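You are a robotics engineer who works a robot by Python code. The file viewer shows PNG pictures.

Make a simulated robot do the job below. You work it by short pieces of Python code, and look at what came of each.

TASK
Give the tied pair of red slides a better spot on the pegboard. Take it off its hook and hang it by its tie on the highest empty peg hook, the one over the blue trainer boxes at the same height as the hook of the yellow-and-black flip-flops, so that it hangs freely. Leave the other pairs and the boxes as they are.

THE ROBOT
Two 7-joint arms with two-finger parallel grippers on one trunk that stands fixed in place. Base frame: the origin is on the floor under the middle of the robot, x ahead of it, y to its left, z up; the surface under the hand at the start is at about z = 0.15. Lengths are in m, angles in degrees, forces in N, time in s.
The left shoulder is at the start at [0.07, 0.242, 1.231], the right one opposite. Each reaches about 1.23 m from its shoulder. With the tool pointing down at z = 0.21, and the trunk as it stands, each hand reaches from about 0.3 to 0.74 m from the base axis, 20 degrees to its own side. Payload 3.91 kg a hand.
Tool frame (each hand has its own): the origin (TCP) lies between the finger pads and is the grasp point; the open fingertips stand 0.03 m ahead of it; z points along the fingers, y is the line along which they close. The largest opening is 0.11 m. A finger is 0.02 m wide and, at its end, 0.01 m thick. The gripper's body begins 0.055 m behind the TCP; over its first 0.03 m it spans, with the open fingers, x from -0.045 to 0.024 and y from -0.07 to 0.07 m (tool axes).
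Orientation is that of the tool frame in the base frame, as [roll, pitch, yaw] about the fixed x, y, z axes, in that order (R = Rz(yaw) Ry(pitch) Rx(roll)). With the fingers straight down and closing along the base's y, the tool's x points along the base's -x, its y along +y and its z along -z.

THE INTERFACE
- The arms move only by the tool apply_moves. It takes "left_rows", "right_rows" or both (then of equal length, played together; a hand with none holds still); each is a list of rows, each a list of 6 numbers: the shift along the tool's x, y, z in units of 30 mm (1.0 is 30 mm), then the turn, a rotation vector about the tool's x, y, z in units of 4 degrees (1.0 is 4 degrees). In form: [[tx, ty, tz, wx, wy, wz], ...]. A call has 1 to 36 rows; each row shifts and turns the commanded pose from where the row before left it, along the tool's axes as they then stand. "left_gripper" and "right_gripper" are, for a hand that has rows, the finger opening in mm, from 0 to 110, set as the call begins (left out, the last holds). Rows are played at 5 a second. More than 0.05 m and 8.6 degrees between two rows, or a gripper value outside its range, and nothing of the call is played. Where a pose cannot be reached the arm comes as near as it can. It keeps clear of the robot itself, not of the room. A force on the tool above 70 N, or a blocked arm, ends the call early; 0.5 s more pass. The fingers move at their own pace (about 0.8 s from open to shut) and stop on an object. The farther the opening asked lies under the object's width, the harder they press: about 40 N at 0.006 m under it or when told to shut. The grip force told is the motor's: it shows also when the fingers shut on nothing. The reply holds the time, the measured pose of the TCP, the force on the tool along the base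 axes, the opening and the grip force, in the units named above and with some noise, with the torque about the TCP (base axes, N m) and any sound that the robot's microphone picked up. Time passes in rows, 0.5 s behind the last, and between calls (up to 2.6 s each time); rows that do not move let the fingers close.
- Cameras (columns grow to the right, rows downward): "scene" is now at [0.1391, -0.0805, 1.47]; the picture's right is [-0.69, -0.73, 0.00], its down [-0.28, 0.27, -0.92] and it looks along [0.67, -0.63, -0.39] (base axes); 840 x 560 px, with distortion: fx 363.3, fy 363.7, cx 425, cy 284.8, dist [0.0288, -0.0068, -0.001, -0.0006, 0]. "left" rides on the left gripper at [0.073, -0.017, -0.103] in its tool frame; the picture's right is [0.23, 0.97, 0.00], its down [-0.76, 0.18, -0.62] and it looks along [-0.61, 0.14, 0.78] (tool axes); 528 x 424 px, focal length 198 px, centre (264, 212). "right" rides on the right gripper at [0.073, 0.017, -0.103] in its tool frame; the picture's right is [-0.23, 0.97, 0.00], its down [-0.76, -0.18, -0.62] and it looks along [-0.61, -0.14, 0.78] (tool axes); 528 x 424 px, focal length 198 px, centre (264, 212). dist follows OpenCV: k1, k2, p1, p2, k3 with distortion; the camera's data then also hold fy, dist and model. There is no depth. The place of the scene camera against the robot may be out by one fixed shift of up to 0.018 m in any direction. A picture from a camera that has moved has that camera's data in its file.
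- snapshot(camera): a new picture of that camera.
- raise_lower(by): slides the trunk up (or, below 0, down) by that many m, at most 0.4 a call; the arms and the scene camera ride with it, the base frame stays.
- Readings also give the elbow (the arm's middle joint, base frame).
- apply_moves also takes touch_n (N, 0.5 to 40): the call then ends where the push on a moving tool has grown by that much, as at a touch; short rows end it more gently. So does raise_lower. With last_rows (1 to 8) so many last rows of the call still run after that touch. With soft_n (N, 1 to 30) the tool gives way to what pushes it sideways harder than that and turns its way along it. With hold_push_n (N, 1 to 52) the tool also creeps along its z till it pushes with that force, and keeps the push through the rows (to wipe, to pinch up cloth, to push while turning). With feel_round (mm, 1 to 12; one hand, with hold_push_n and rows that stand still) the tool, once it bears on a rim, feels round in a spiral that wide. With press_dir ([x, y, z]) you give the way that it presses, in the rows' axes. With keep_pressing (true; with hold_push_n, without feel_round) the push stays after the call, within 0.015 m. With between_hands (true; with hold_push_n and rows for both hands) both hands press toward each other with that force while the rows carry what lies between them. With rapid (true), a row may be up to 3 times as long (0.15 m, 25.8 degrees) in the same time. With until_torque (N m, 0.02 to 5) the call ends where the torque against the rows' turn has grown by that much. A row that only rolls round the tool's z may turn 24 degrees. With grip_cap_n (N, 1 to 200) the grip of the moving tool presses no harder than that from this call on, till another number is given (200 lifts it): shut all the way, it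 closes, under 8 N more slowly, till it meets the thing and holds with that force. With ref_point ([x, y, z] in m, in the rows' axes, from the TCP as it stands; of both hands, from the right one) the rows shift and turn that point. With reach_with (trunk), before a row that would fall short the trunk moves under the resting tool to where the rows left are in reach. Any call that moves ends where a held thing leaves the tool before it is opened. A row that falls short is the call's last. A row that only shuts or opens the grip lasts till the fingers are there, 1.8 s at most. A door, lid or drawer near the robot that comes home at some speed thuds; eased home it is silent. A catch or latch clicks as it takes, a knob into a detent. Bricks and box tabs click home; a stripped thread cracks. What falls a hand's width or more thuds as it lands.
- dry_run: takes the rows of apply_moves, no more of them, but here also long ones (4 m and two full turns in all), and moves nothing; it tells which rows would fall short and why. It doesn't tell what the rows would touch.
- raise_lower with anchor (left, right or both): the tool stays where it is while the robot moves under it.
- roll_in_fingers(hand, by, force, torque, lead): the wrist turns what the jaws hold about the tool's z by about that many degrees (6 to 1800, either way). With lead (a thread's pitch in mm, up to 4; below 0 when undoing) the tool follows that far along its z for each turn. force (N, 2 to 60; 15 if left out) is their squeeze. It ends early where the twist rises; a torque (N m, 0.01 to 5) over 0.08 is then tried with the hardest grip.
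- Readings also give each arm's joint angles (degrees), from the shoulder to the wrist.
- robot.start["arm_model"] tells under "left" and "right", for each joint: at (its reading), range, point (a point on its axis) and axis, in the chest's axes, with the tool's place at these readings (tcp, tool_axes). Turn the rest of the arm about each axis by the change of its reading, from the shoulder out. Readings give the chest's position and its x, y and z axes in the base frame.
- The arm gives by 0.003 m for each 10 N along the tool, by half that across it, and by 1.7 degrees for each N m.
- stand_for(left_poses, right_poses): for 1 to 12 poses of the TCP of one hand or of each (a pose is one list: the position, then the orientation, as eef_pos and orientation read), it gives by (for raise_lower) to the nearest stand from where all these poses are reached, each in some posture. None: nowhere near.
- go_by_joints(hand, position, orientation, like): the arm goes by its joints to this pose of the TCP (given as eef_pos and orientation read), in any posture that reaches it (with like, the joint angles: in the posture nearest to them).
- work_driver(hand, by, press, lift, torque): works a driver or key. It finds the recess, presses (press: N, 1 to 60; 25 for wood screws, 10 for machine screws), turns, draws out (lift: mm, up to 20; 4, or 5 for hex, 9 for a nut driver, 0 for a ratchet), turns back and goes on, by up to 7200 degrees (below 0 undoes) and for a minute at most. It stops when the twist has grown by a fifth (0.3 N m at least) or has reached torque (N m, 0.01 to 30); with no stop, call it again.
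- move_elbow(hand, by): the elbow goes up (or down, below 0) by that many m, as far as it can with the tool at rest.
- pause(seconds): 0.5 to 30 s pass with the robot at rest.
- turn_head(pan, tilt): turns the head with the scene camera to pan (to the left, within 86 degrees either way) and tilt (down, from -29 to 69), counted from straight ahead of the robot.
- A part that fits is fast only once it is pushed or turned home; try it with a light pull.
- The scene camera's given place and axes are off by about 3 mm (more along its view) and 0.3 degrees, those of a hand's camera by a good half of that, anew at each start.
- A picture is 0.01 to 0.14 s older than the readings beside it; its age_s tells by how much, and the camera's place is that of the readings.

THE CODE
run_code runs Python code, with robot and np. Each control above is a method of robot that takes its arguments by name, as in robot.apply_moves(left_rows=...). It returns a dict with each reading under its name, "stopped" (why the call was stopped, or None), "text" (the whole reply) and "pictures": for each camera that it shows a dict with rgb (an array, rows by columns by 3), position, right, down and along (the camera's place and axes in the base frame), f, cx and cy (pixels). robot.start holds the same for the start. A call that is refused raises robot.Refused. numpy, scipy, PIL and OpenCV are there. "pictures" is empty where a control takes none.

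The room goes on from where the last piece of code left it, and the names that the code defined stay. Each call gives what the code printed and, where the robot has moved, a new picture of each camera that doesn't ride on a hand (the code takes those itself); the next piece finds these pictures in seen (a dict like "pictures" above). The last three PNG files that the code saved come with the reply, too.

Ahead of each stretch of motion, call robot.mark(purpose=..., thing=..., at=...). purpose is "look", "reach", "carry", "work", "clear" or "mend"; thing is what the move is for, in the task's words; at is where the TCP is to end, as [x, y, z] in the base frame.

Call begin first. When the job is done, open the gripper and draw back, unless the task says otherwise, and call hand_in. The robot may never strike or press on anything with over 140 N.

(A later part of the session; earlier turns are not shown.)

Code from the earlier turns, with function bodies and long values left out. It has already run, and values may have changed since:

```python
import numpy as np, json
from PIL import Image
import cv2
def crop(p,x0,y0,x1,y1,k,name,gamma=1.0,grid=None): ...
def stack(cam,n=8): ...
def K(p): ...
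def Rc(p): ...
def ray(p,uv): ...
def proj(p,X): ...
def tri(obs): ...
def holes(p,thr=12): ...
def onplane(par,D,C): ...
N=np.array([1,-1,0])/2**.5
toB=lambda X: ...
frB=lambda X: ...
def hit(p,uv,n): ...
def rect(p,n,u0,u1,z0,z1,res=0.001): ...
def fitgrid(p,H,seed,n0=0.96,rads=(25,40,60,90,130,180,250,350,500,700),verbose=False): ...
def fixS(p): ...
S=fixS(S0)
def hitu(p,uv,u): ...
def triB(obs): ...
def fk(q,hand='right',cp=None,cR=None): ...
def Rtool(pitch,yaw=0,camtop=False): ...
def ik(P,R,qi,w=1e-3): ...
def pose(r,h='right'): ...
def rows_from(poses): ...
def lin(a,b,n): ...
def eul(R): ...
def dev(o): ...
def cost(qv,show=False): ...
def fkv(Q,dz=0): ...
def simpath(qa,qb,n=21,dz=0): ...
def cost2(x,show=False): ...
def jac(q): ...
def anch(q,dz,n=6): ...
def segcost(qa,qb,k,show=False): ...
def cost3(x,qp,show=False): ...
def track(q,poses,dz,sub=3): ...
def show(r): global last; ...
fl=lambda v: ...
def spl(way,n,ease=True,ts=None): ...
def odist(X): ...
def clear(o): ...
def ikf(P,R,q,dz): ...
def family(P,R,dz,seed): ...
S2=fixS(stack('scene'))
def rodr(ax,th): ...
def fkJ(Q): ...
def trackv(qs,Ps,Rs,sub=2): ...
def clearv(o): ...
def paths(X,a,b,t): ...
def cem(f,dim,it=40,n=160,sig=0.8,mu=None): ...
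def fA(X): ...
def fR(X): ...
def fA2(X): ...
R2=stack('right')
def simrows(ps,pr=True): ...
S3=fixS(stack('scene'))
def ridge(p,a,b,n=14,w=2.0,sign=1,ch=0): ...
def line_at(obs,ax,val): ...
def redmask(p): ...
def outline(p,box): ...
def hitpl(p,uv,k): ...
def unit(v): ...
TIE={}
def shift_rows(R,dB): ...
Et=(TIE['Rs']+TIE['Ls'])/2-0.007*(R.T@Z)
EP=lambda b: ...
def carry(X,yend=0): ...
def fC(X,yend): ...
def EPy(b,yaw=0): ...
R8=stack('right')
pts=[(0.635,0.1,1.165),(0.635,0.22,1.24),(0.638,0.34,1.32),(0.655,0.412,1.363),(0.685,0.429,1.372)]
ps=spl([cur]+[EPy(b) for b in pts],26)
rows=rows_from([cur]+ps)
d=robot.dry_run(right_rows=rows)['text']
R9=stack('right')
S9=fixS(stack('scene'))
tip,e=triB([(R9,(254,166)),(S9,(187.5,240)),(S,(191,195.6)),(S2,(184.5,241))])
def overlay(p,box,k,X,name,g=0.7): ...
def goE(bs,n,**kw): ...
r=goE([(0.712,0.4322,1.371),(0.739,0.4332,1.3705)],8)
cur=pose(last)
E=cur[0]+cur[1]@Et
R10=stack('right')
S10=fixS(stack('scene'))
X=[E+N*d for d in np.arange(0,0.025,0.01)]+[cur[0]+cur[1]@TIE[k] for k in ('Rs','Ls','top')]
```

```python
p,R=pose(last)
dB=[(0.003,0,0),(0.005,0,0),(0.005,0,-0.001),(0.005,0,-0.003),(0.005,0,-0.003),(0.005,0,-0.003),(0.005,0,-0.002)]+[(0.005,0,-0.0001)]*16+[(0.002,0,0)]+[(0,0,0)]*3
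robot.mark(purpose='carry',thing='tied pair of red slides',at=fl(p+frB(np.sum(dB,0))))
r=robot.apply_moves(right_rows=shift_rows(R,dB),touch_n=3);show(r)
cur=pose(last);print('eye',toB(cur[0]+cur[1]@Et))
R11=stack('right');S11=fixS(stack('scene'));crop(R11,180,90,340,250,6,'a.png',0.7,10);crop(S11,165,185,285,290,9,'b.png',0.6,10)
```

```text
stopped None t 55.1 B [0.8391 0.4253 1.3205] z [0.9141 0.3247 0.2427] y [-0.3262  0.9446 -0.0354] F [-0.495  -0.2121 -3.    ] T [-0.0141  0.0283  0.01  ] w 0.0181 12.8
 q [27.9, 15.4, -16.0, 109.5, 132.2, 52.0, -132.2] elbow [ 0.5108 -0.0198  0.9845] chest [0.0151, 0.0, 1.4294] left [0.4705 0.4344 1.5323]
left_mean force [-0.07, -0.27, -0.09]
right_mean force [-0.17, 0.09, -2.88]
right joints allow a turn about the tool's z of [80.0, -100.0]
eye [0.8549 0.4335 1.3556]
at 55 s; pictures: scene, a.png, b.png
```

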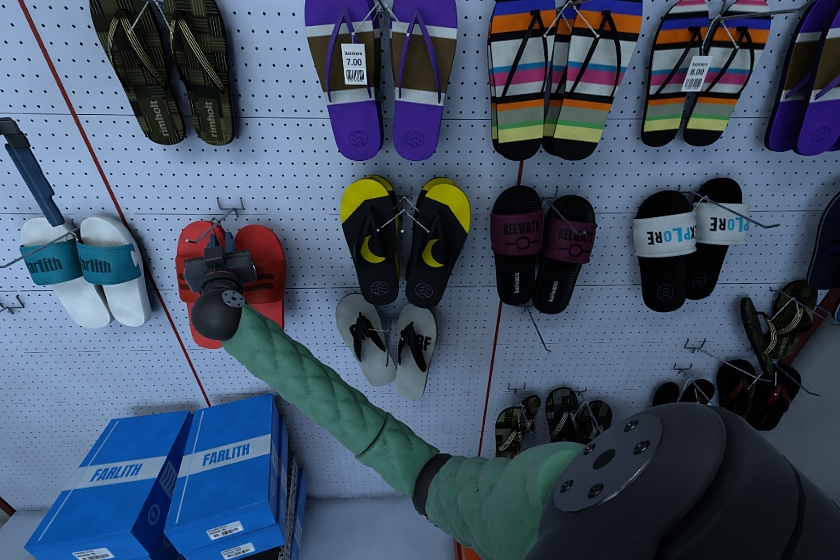

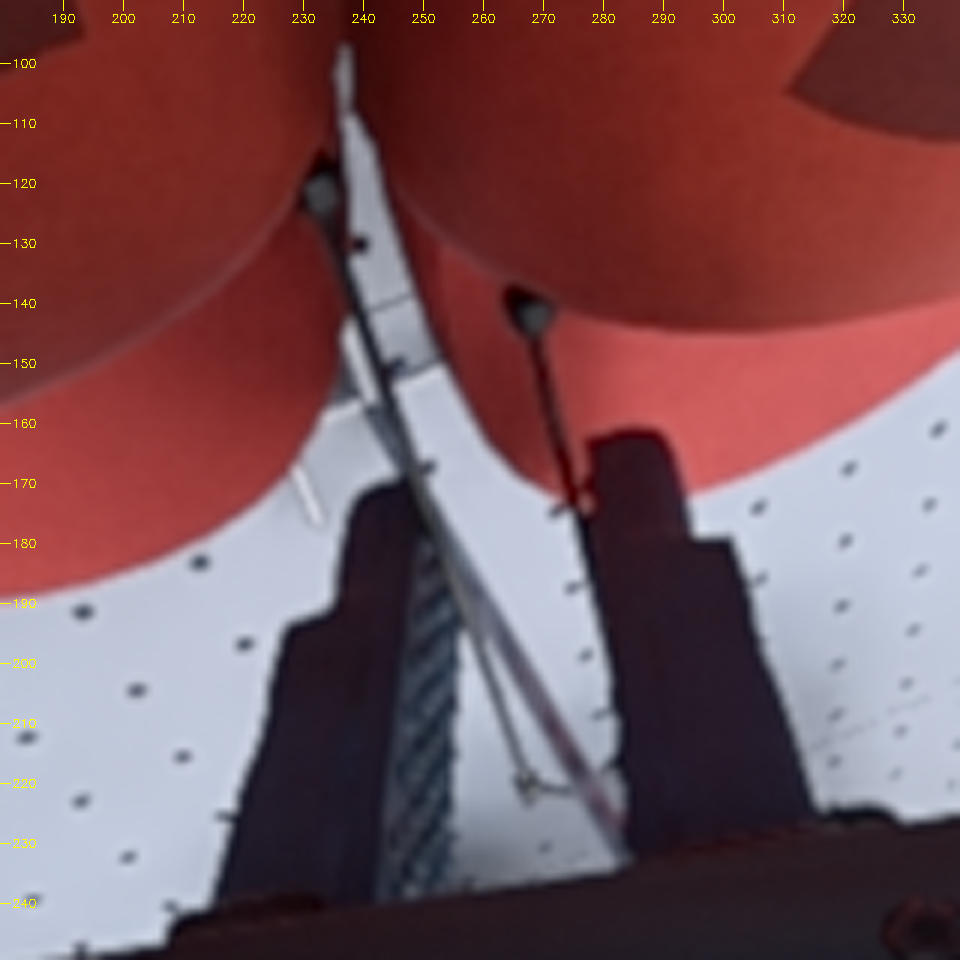

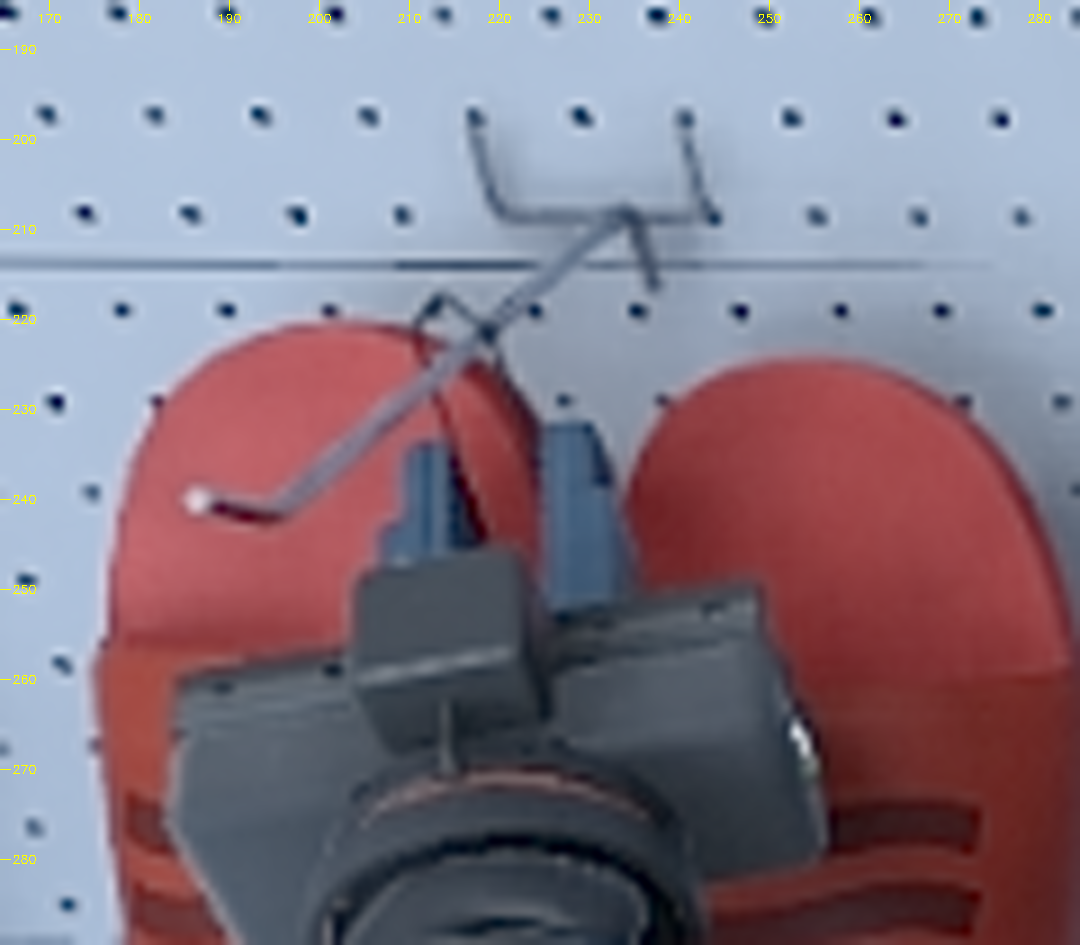

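```python
p,R=pose(last)
dB=[(0,0,-0.002)]*2+[(0,0,-0.001)]*6+[(0,0,0)]*4
robot.mark(purpose='carry',thing='tied pair of red slides',at=fl(p+frB((0,0,-0.009))))
r=robot.apply_moves(right_rows=shift_rows(R,dB),touch_n=2);show(r)
R12=stack('right');S12=fixS(stack('scene'));crop(R12,180,90,340,250,6,'a.png',0.7,10);crop(S12,165,185,285,290,9,'b.png',0.6,10)
```

```text
stopped stopped in row 7 (right hand): the force on the tool changed by as much as was asked; the commanded pose now lies on the row's line, as far along as the tool got t 57.0 B [0.8393 0.4245 1.3132] z [0.9147 0.3228 0.2431] y [-0.3249  0.9452 -0.0329] F [-1.9799 -0.8485 -0.9   ] T [ 0.0495 -0.0071  0.01  ] w 0.0181 13.0
 q [27.4, 15.3, -16.1, 109.2, 131.3, 51.6, -131.2] elbow [ 0.5064 -0.0207  0.9812] chest [0.014, -0.0013, 1.4305] left [0.4705 0.4342 1.5323]
right joints allow a turn about the tool's z of [80.0, -100.0]
stopped in row 7 (right hand) the force on the tool changed by as much as was asked; the commanded pose now lies on the row's line, as far along as the tool got
at 57 s; pictures: scene, a.png, b.png
```

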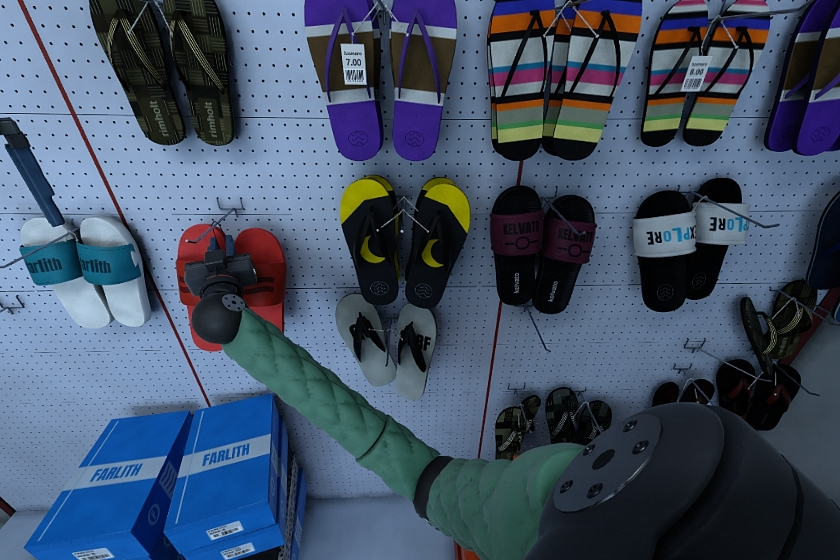

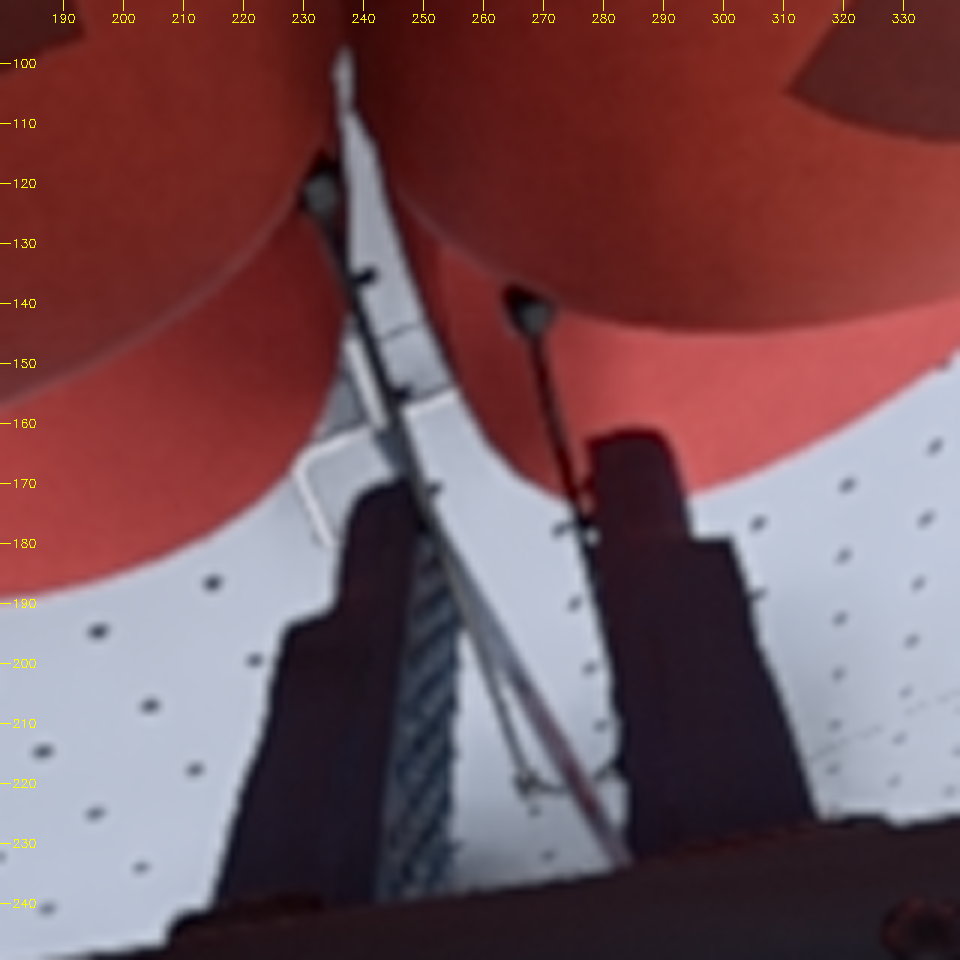

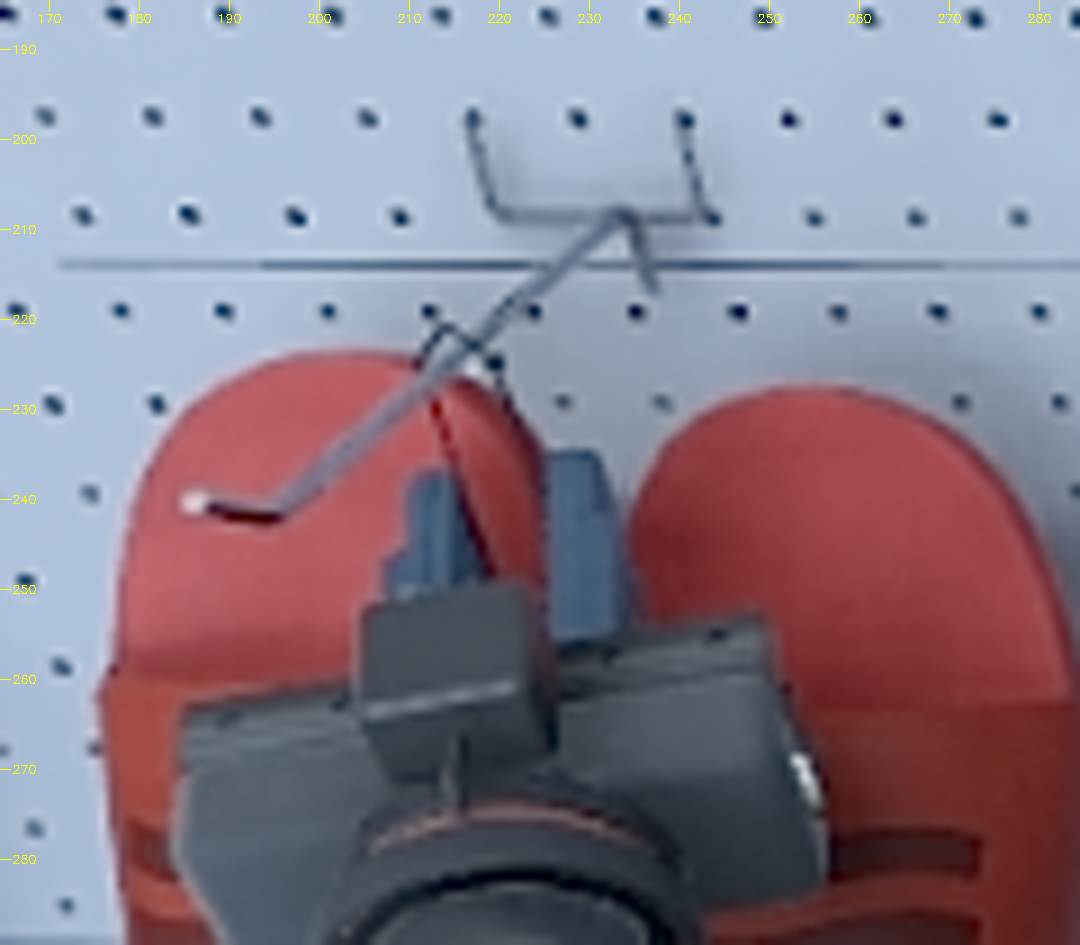

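```python
p,R=pose(last)
steps=[0,0,0,0,0.003,0.007,0.012,0.017,0.022,0.025,0.025,0.025,0.025,0.022,0.017,0.011,0.005]
rows=[[0,0,-x/0.03,0,0,0] for x in steps]
d=robot.dry_run(right_rows=rows)['text'];print(d);assert d.startswith('every')
robot.mark(purpose='clear',thing='tied pair of red slides',at=fl(p-R[:,2]*sum(steps)))
r=robot.apply_moves(right_rows=rows,right_gripper=42);show(r)
R13=stack('right');S13=fixS(stack('scene'));crop(R13,120,20,400,260,4,'a.png',0.7,20);crop(S13,140,185,320,380,5,'b.png',0.6,10)
a=rect(S3,0.87,-0.9,1.0,0.45,1.75,0.0022);b=rect(S13,0.87,-0.9,1.0,0.45,1.75,0.0022)
im=np.concatenate([a,b],1);im2=np.concatenate([np.clip(np.abs(a-b)*3,0,255),(a+b)/2],1)
Image.fromarray((np.clip(np.concatenate([im,im2],0)/255,0,1)**0.7*255).astype(np.uint8)).save('c.png')
```

```text
every row is in reach
stopped None t 61.0 B [0.6394 0.3545 1.2633] z [0.9151 0.3231 0.2412] y [-0.3248  0.9452 -0.0339] F [ 0.2828 -0.1414 -0.6   ] T [-0.0141 -0.0141  0.02  ] w 0.0422 0.1
 q [10.4, 12.0, -23.4, 128.8, 118.9, 59.2, -132.4] elbow [ 0.3794 -0.1006  0.9148] chest [0.0111, 0.0011, 1.43] left [0.4697 0.4352 1.5324]
right joints allow a turn about the tool's z of [80.0, -90.0]
at 61 s; pictures: scene, a.png, b.png, c.png
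```

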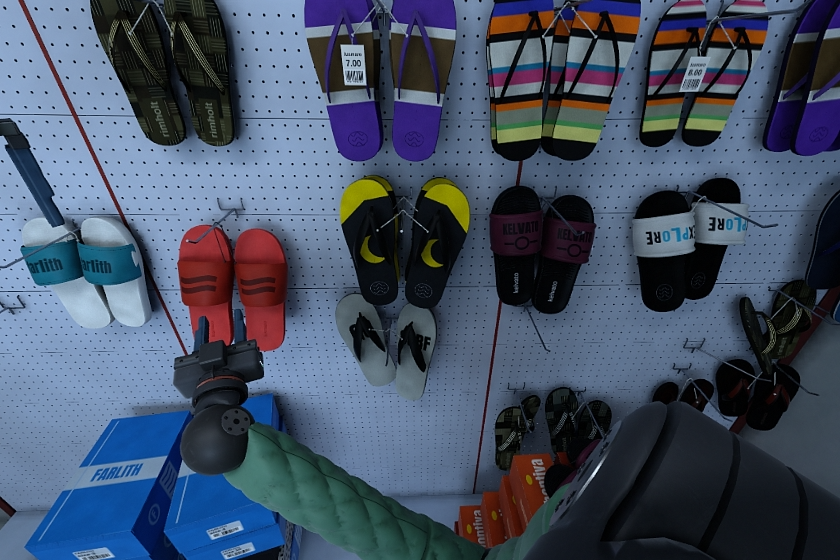

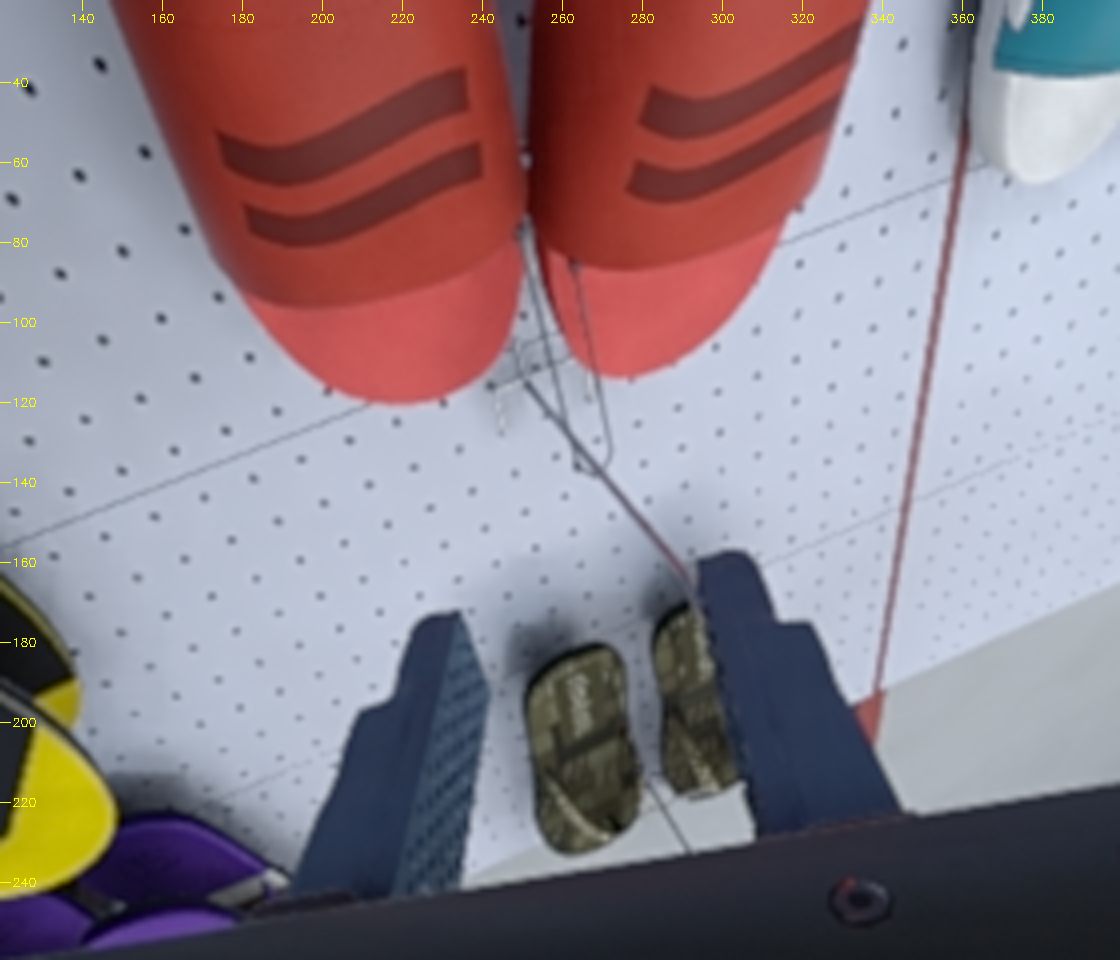

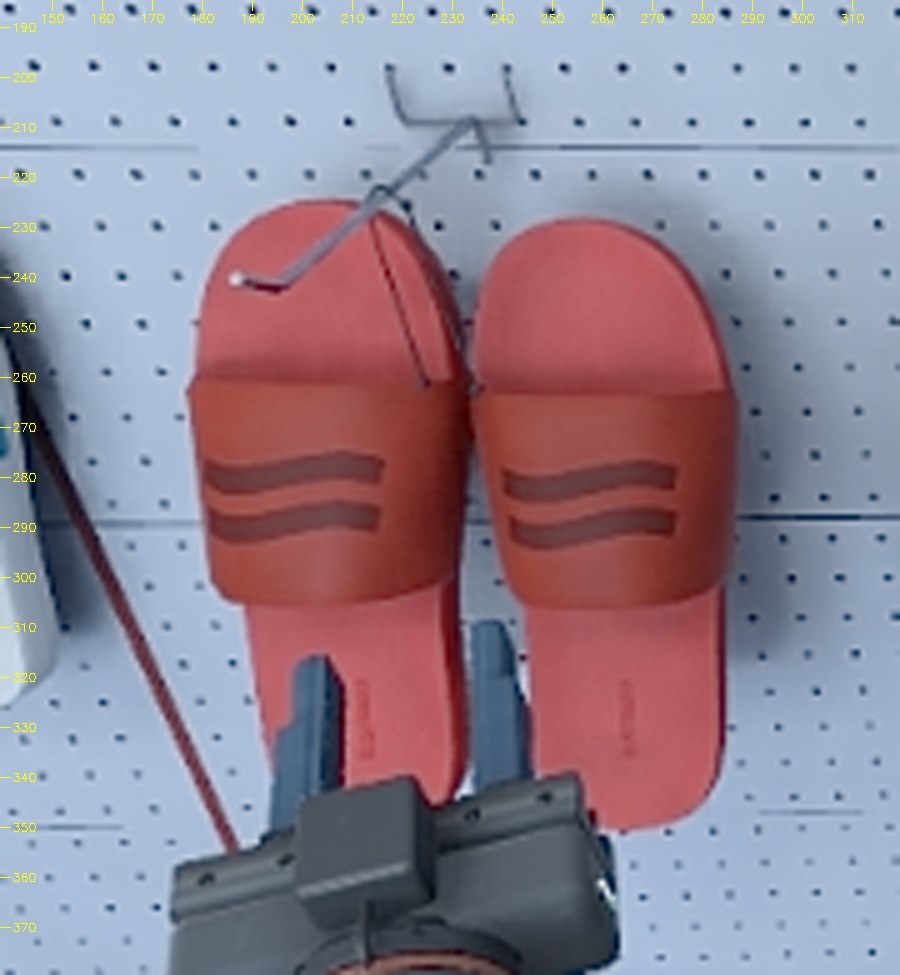

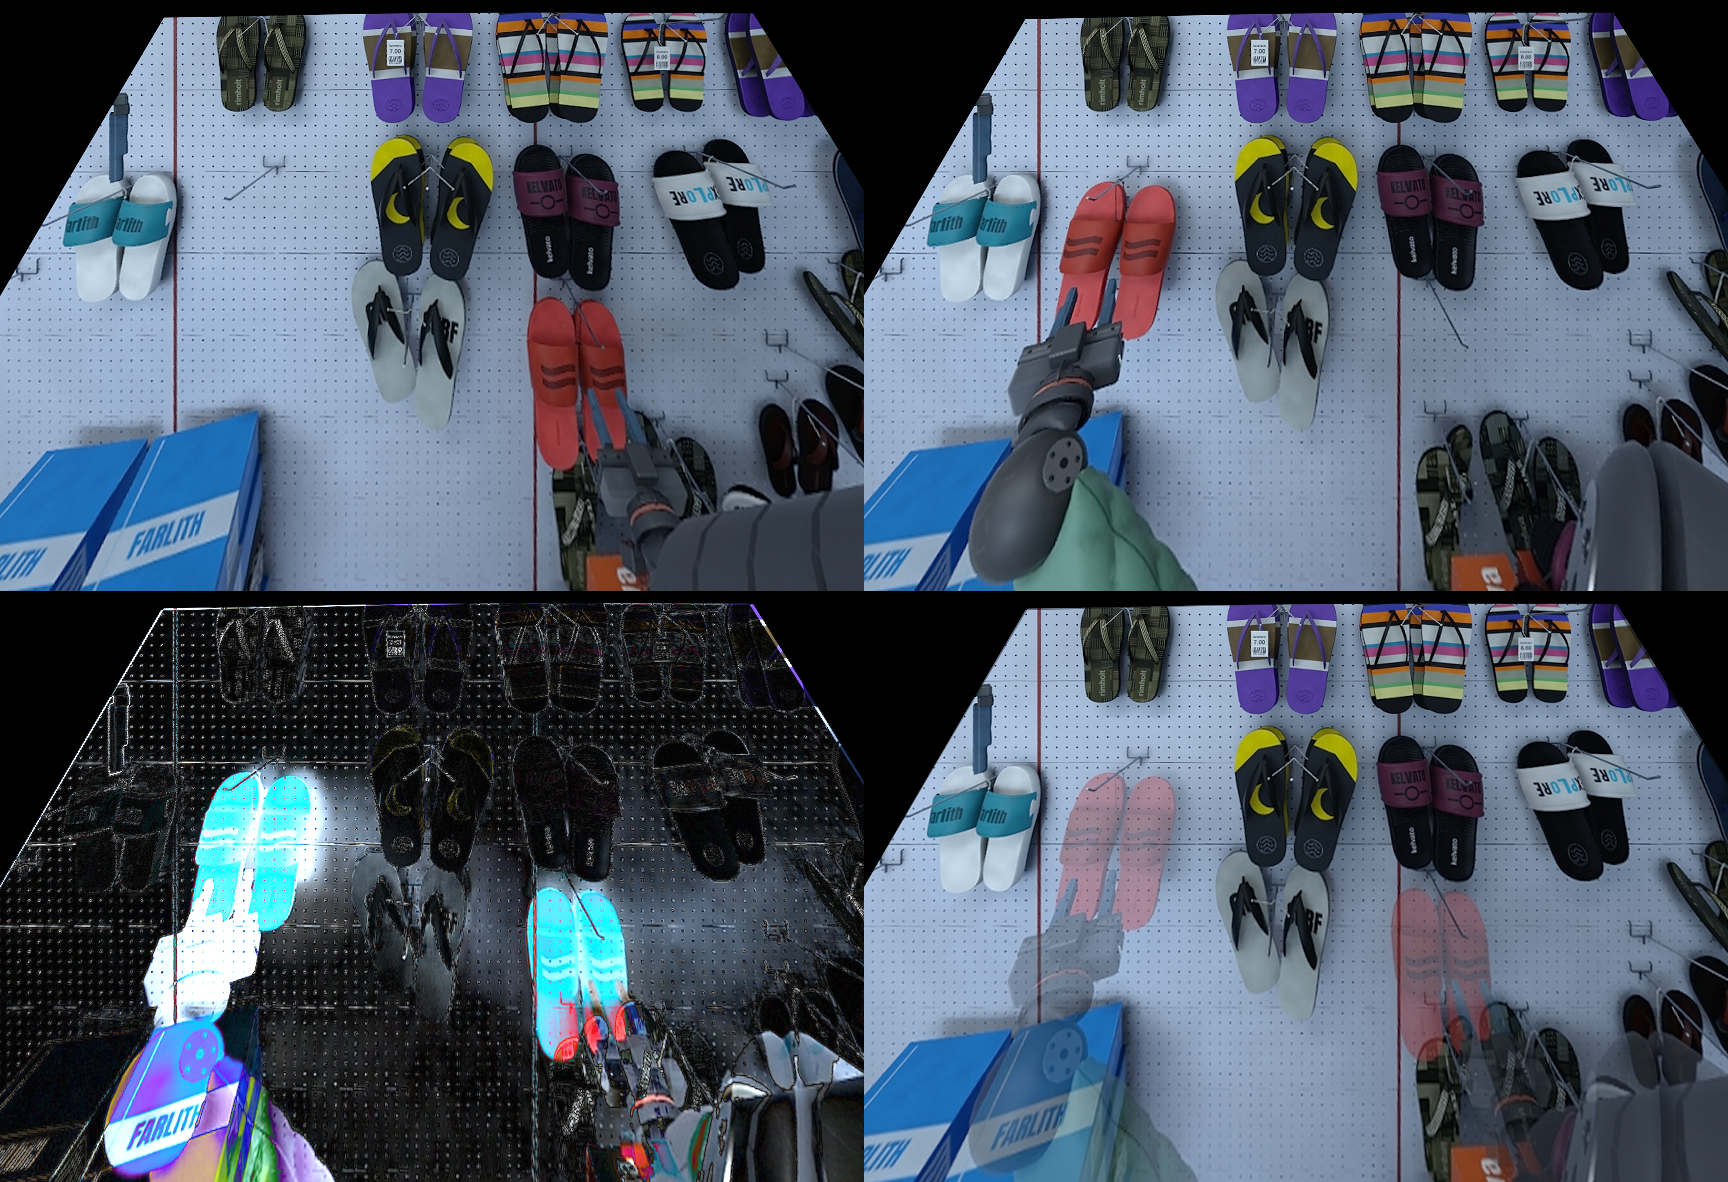

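```python
S14=fixS(stack('scene'));R14=stack('right')
print('change in hand view',np.abs(R14['rgb']-R13['rgb'])[20:150,150:340].mean())
print('tie top',triB([(R14,(268.3,138)),(S14,(215.7,222))]))
X=[frB(b) for b in [(0.7599,-0.3441,0.7014),(0.7535,-0.2399,0.7058),(0.6878,-0.2661,0.6999),(0.6897,-0.3124,0.731)]]
overlay(S14,(470,400,640,540),6,X,'a.png',0.6)
Xb=[frB(hit(S2,uv,0.89)) for uv in [(271,395),(189,412),(112,420)]]
overlay(S14,(20,360,330,560),3,Xb,'b.png',0.7)
crop(R14,140,0,360,170,5,'c.png',0.8,20)
```

```text
change in hand view 3.1917005
tie top (array([0.8576, 0.4314, 1.3619]), [array([0.1, 0. ]), array([0.1, 0. ])])
at 61 s; pictures: a.png, b.png, c.png
```

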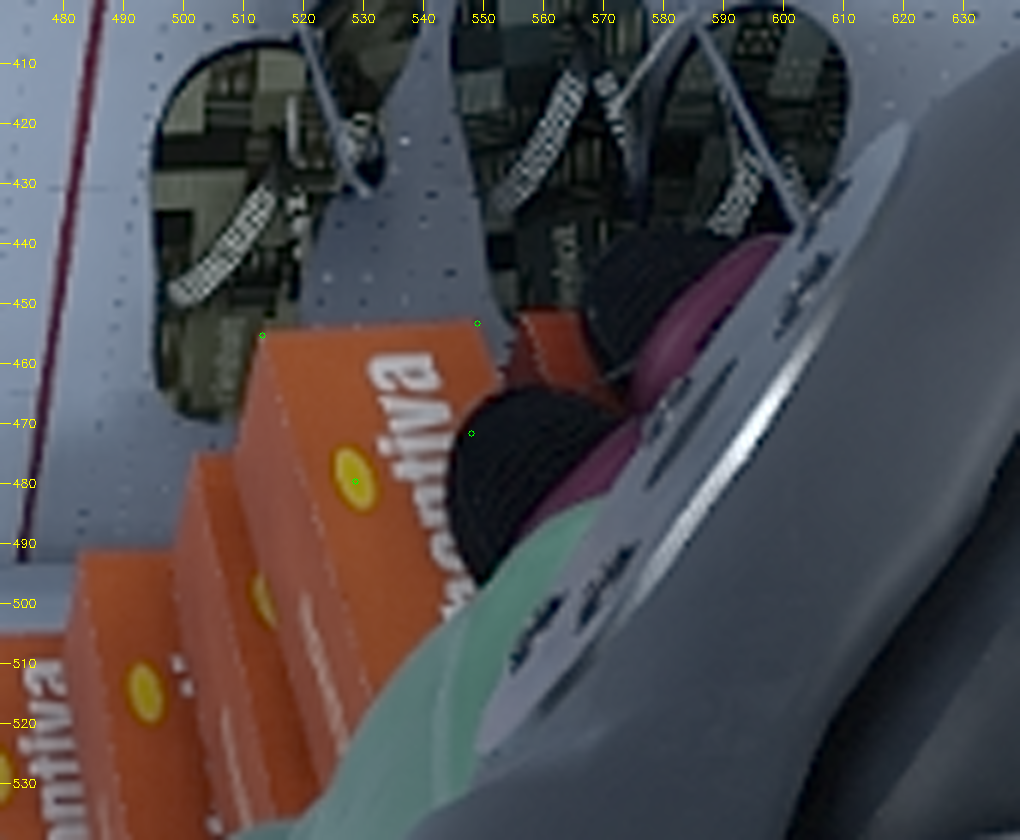

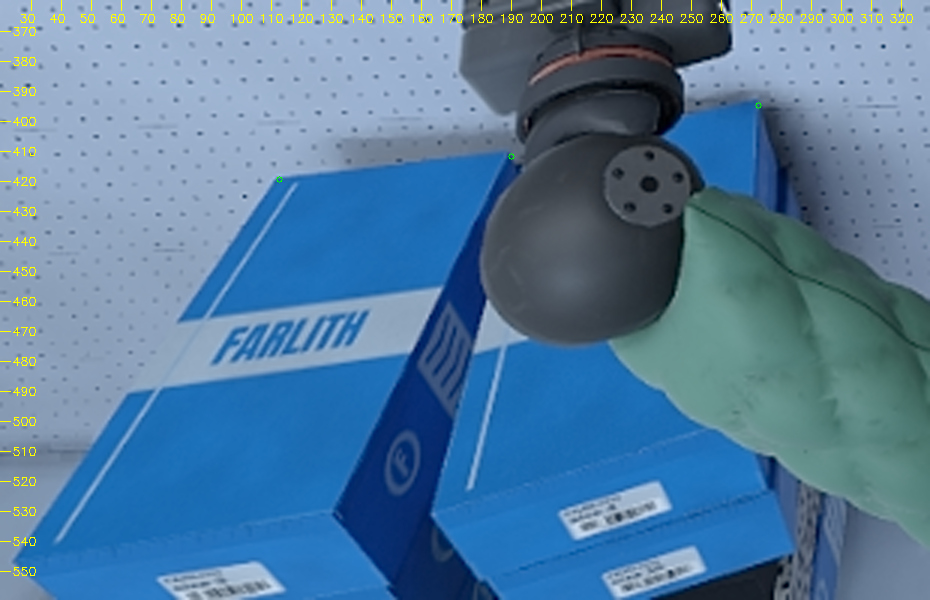

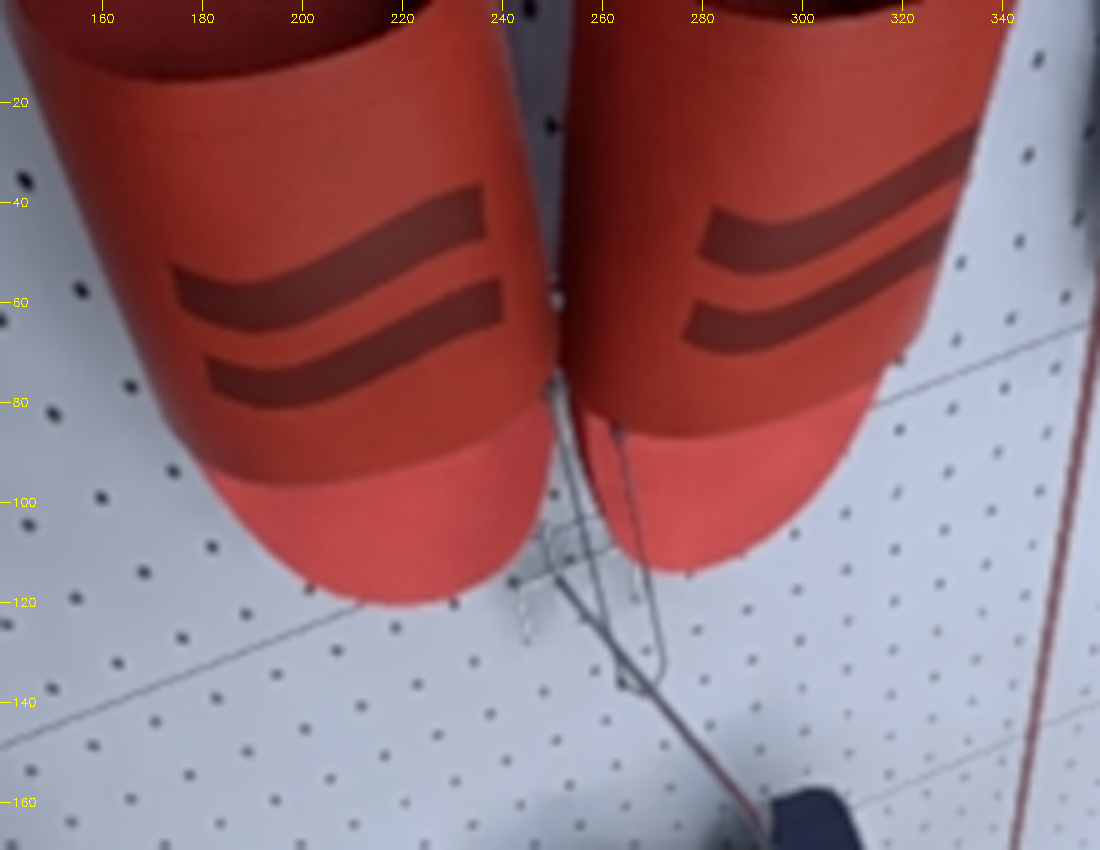

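Request:
hand_in()

```text
Handed in.
```

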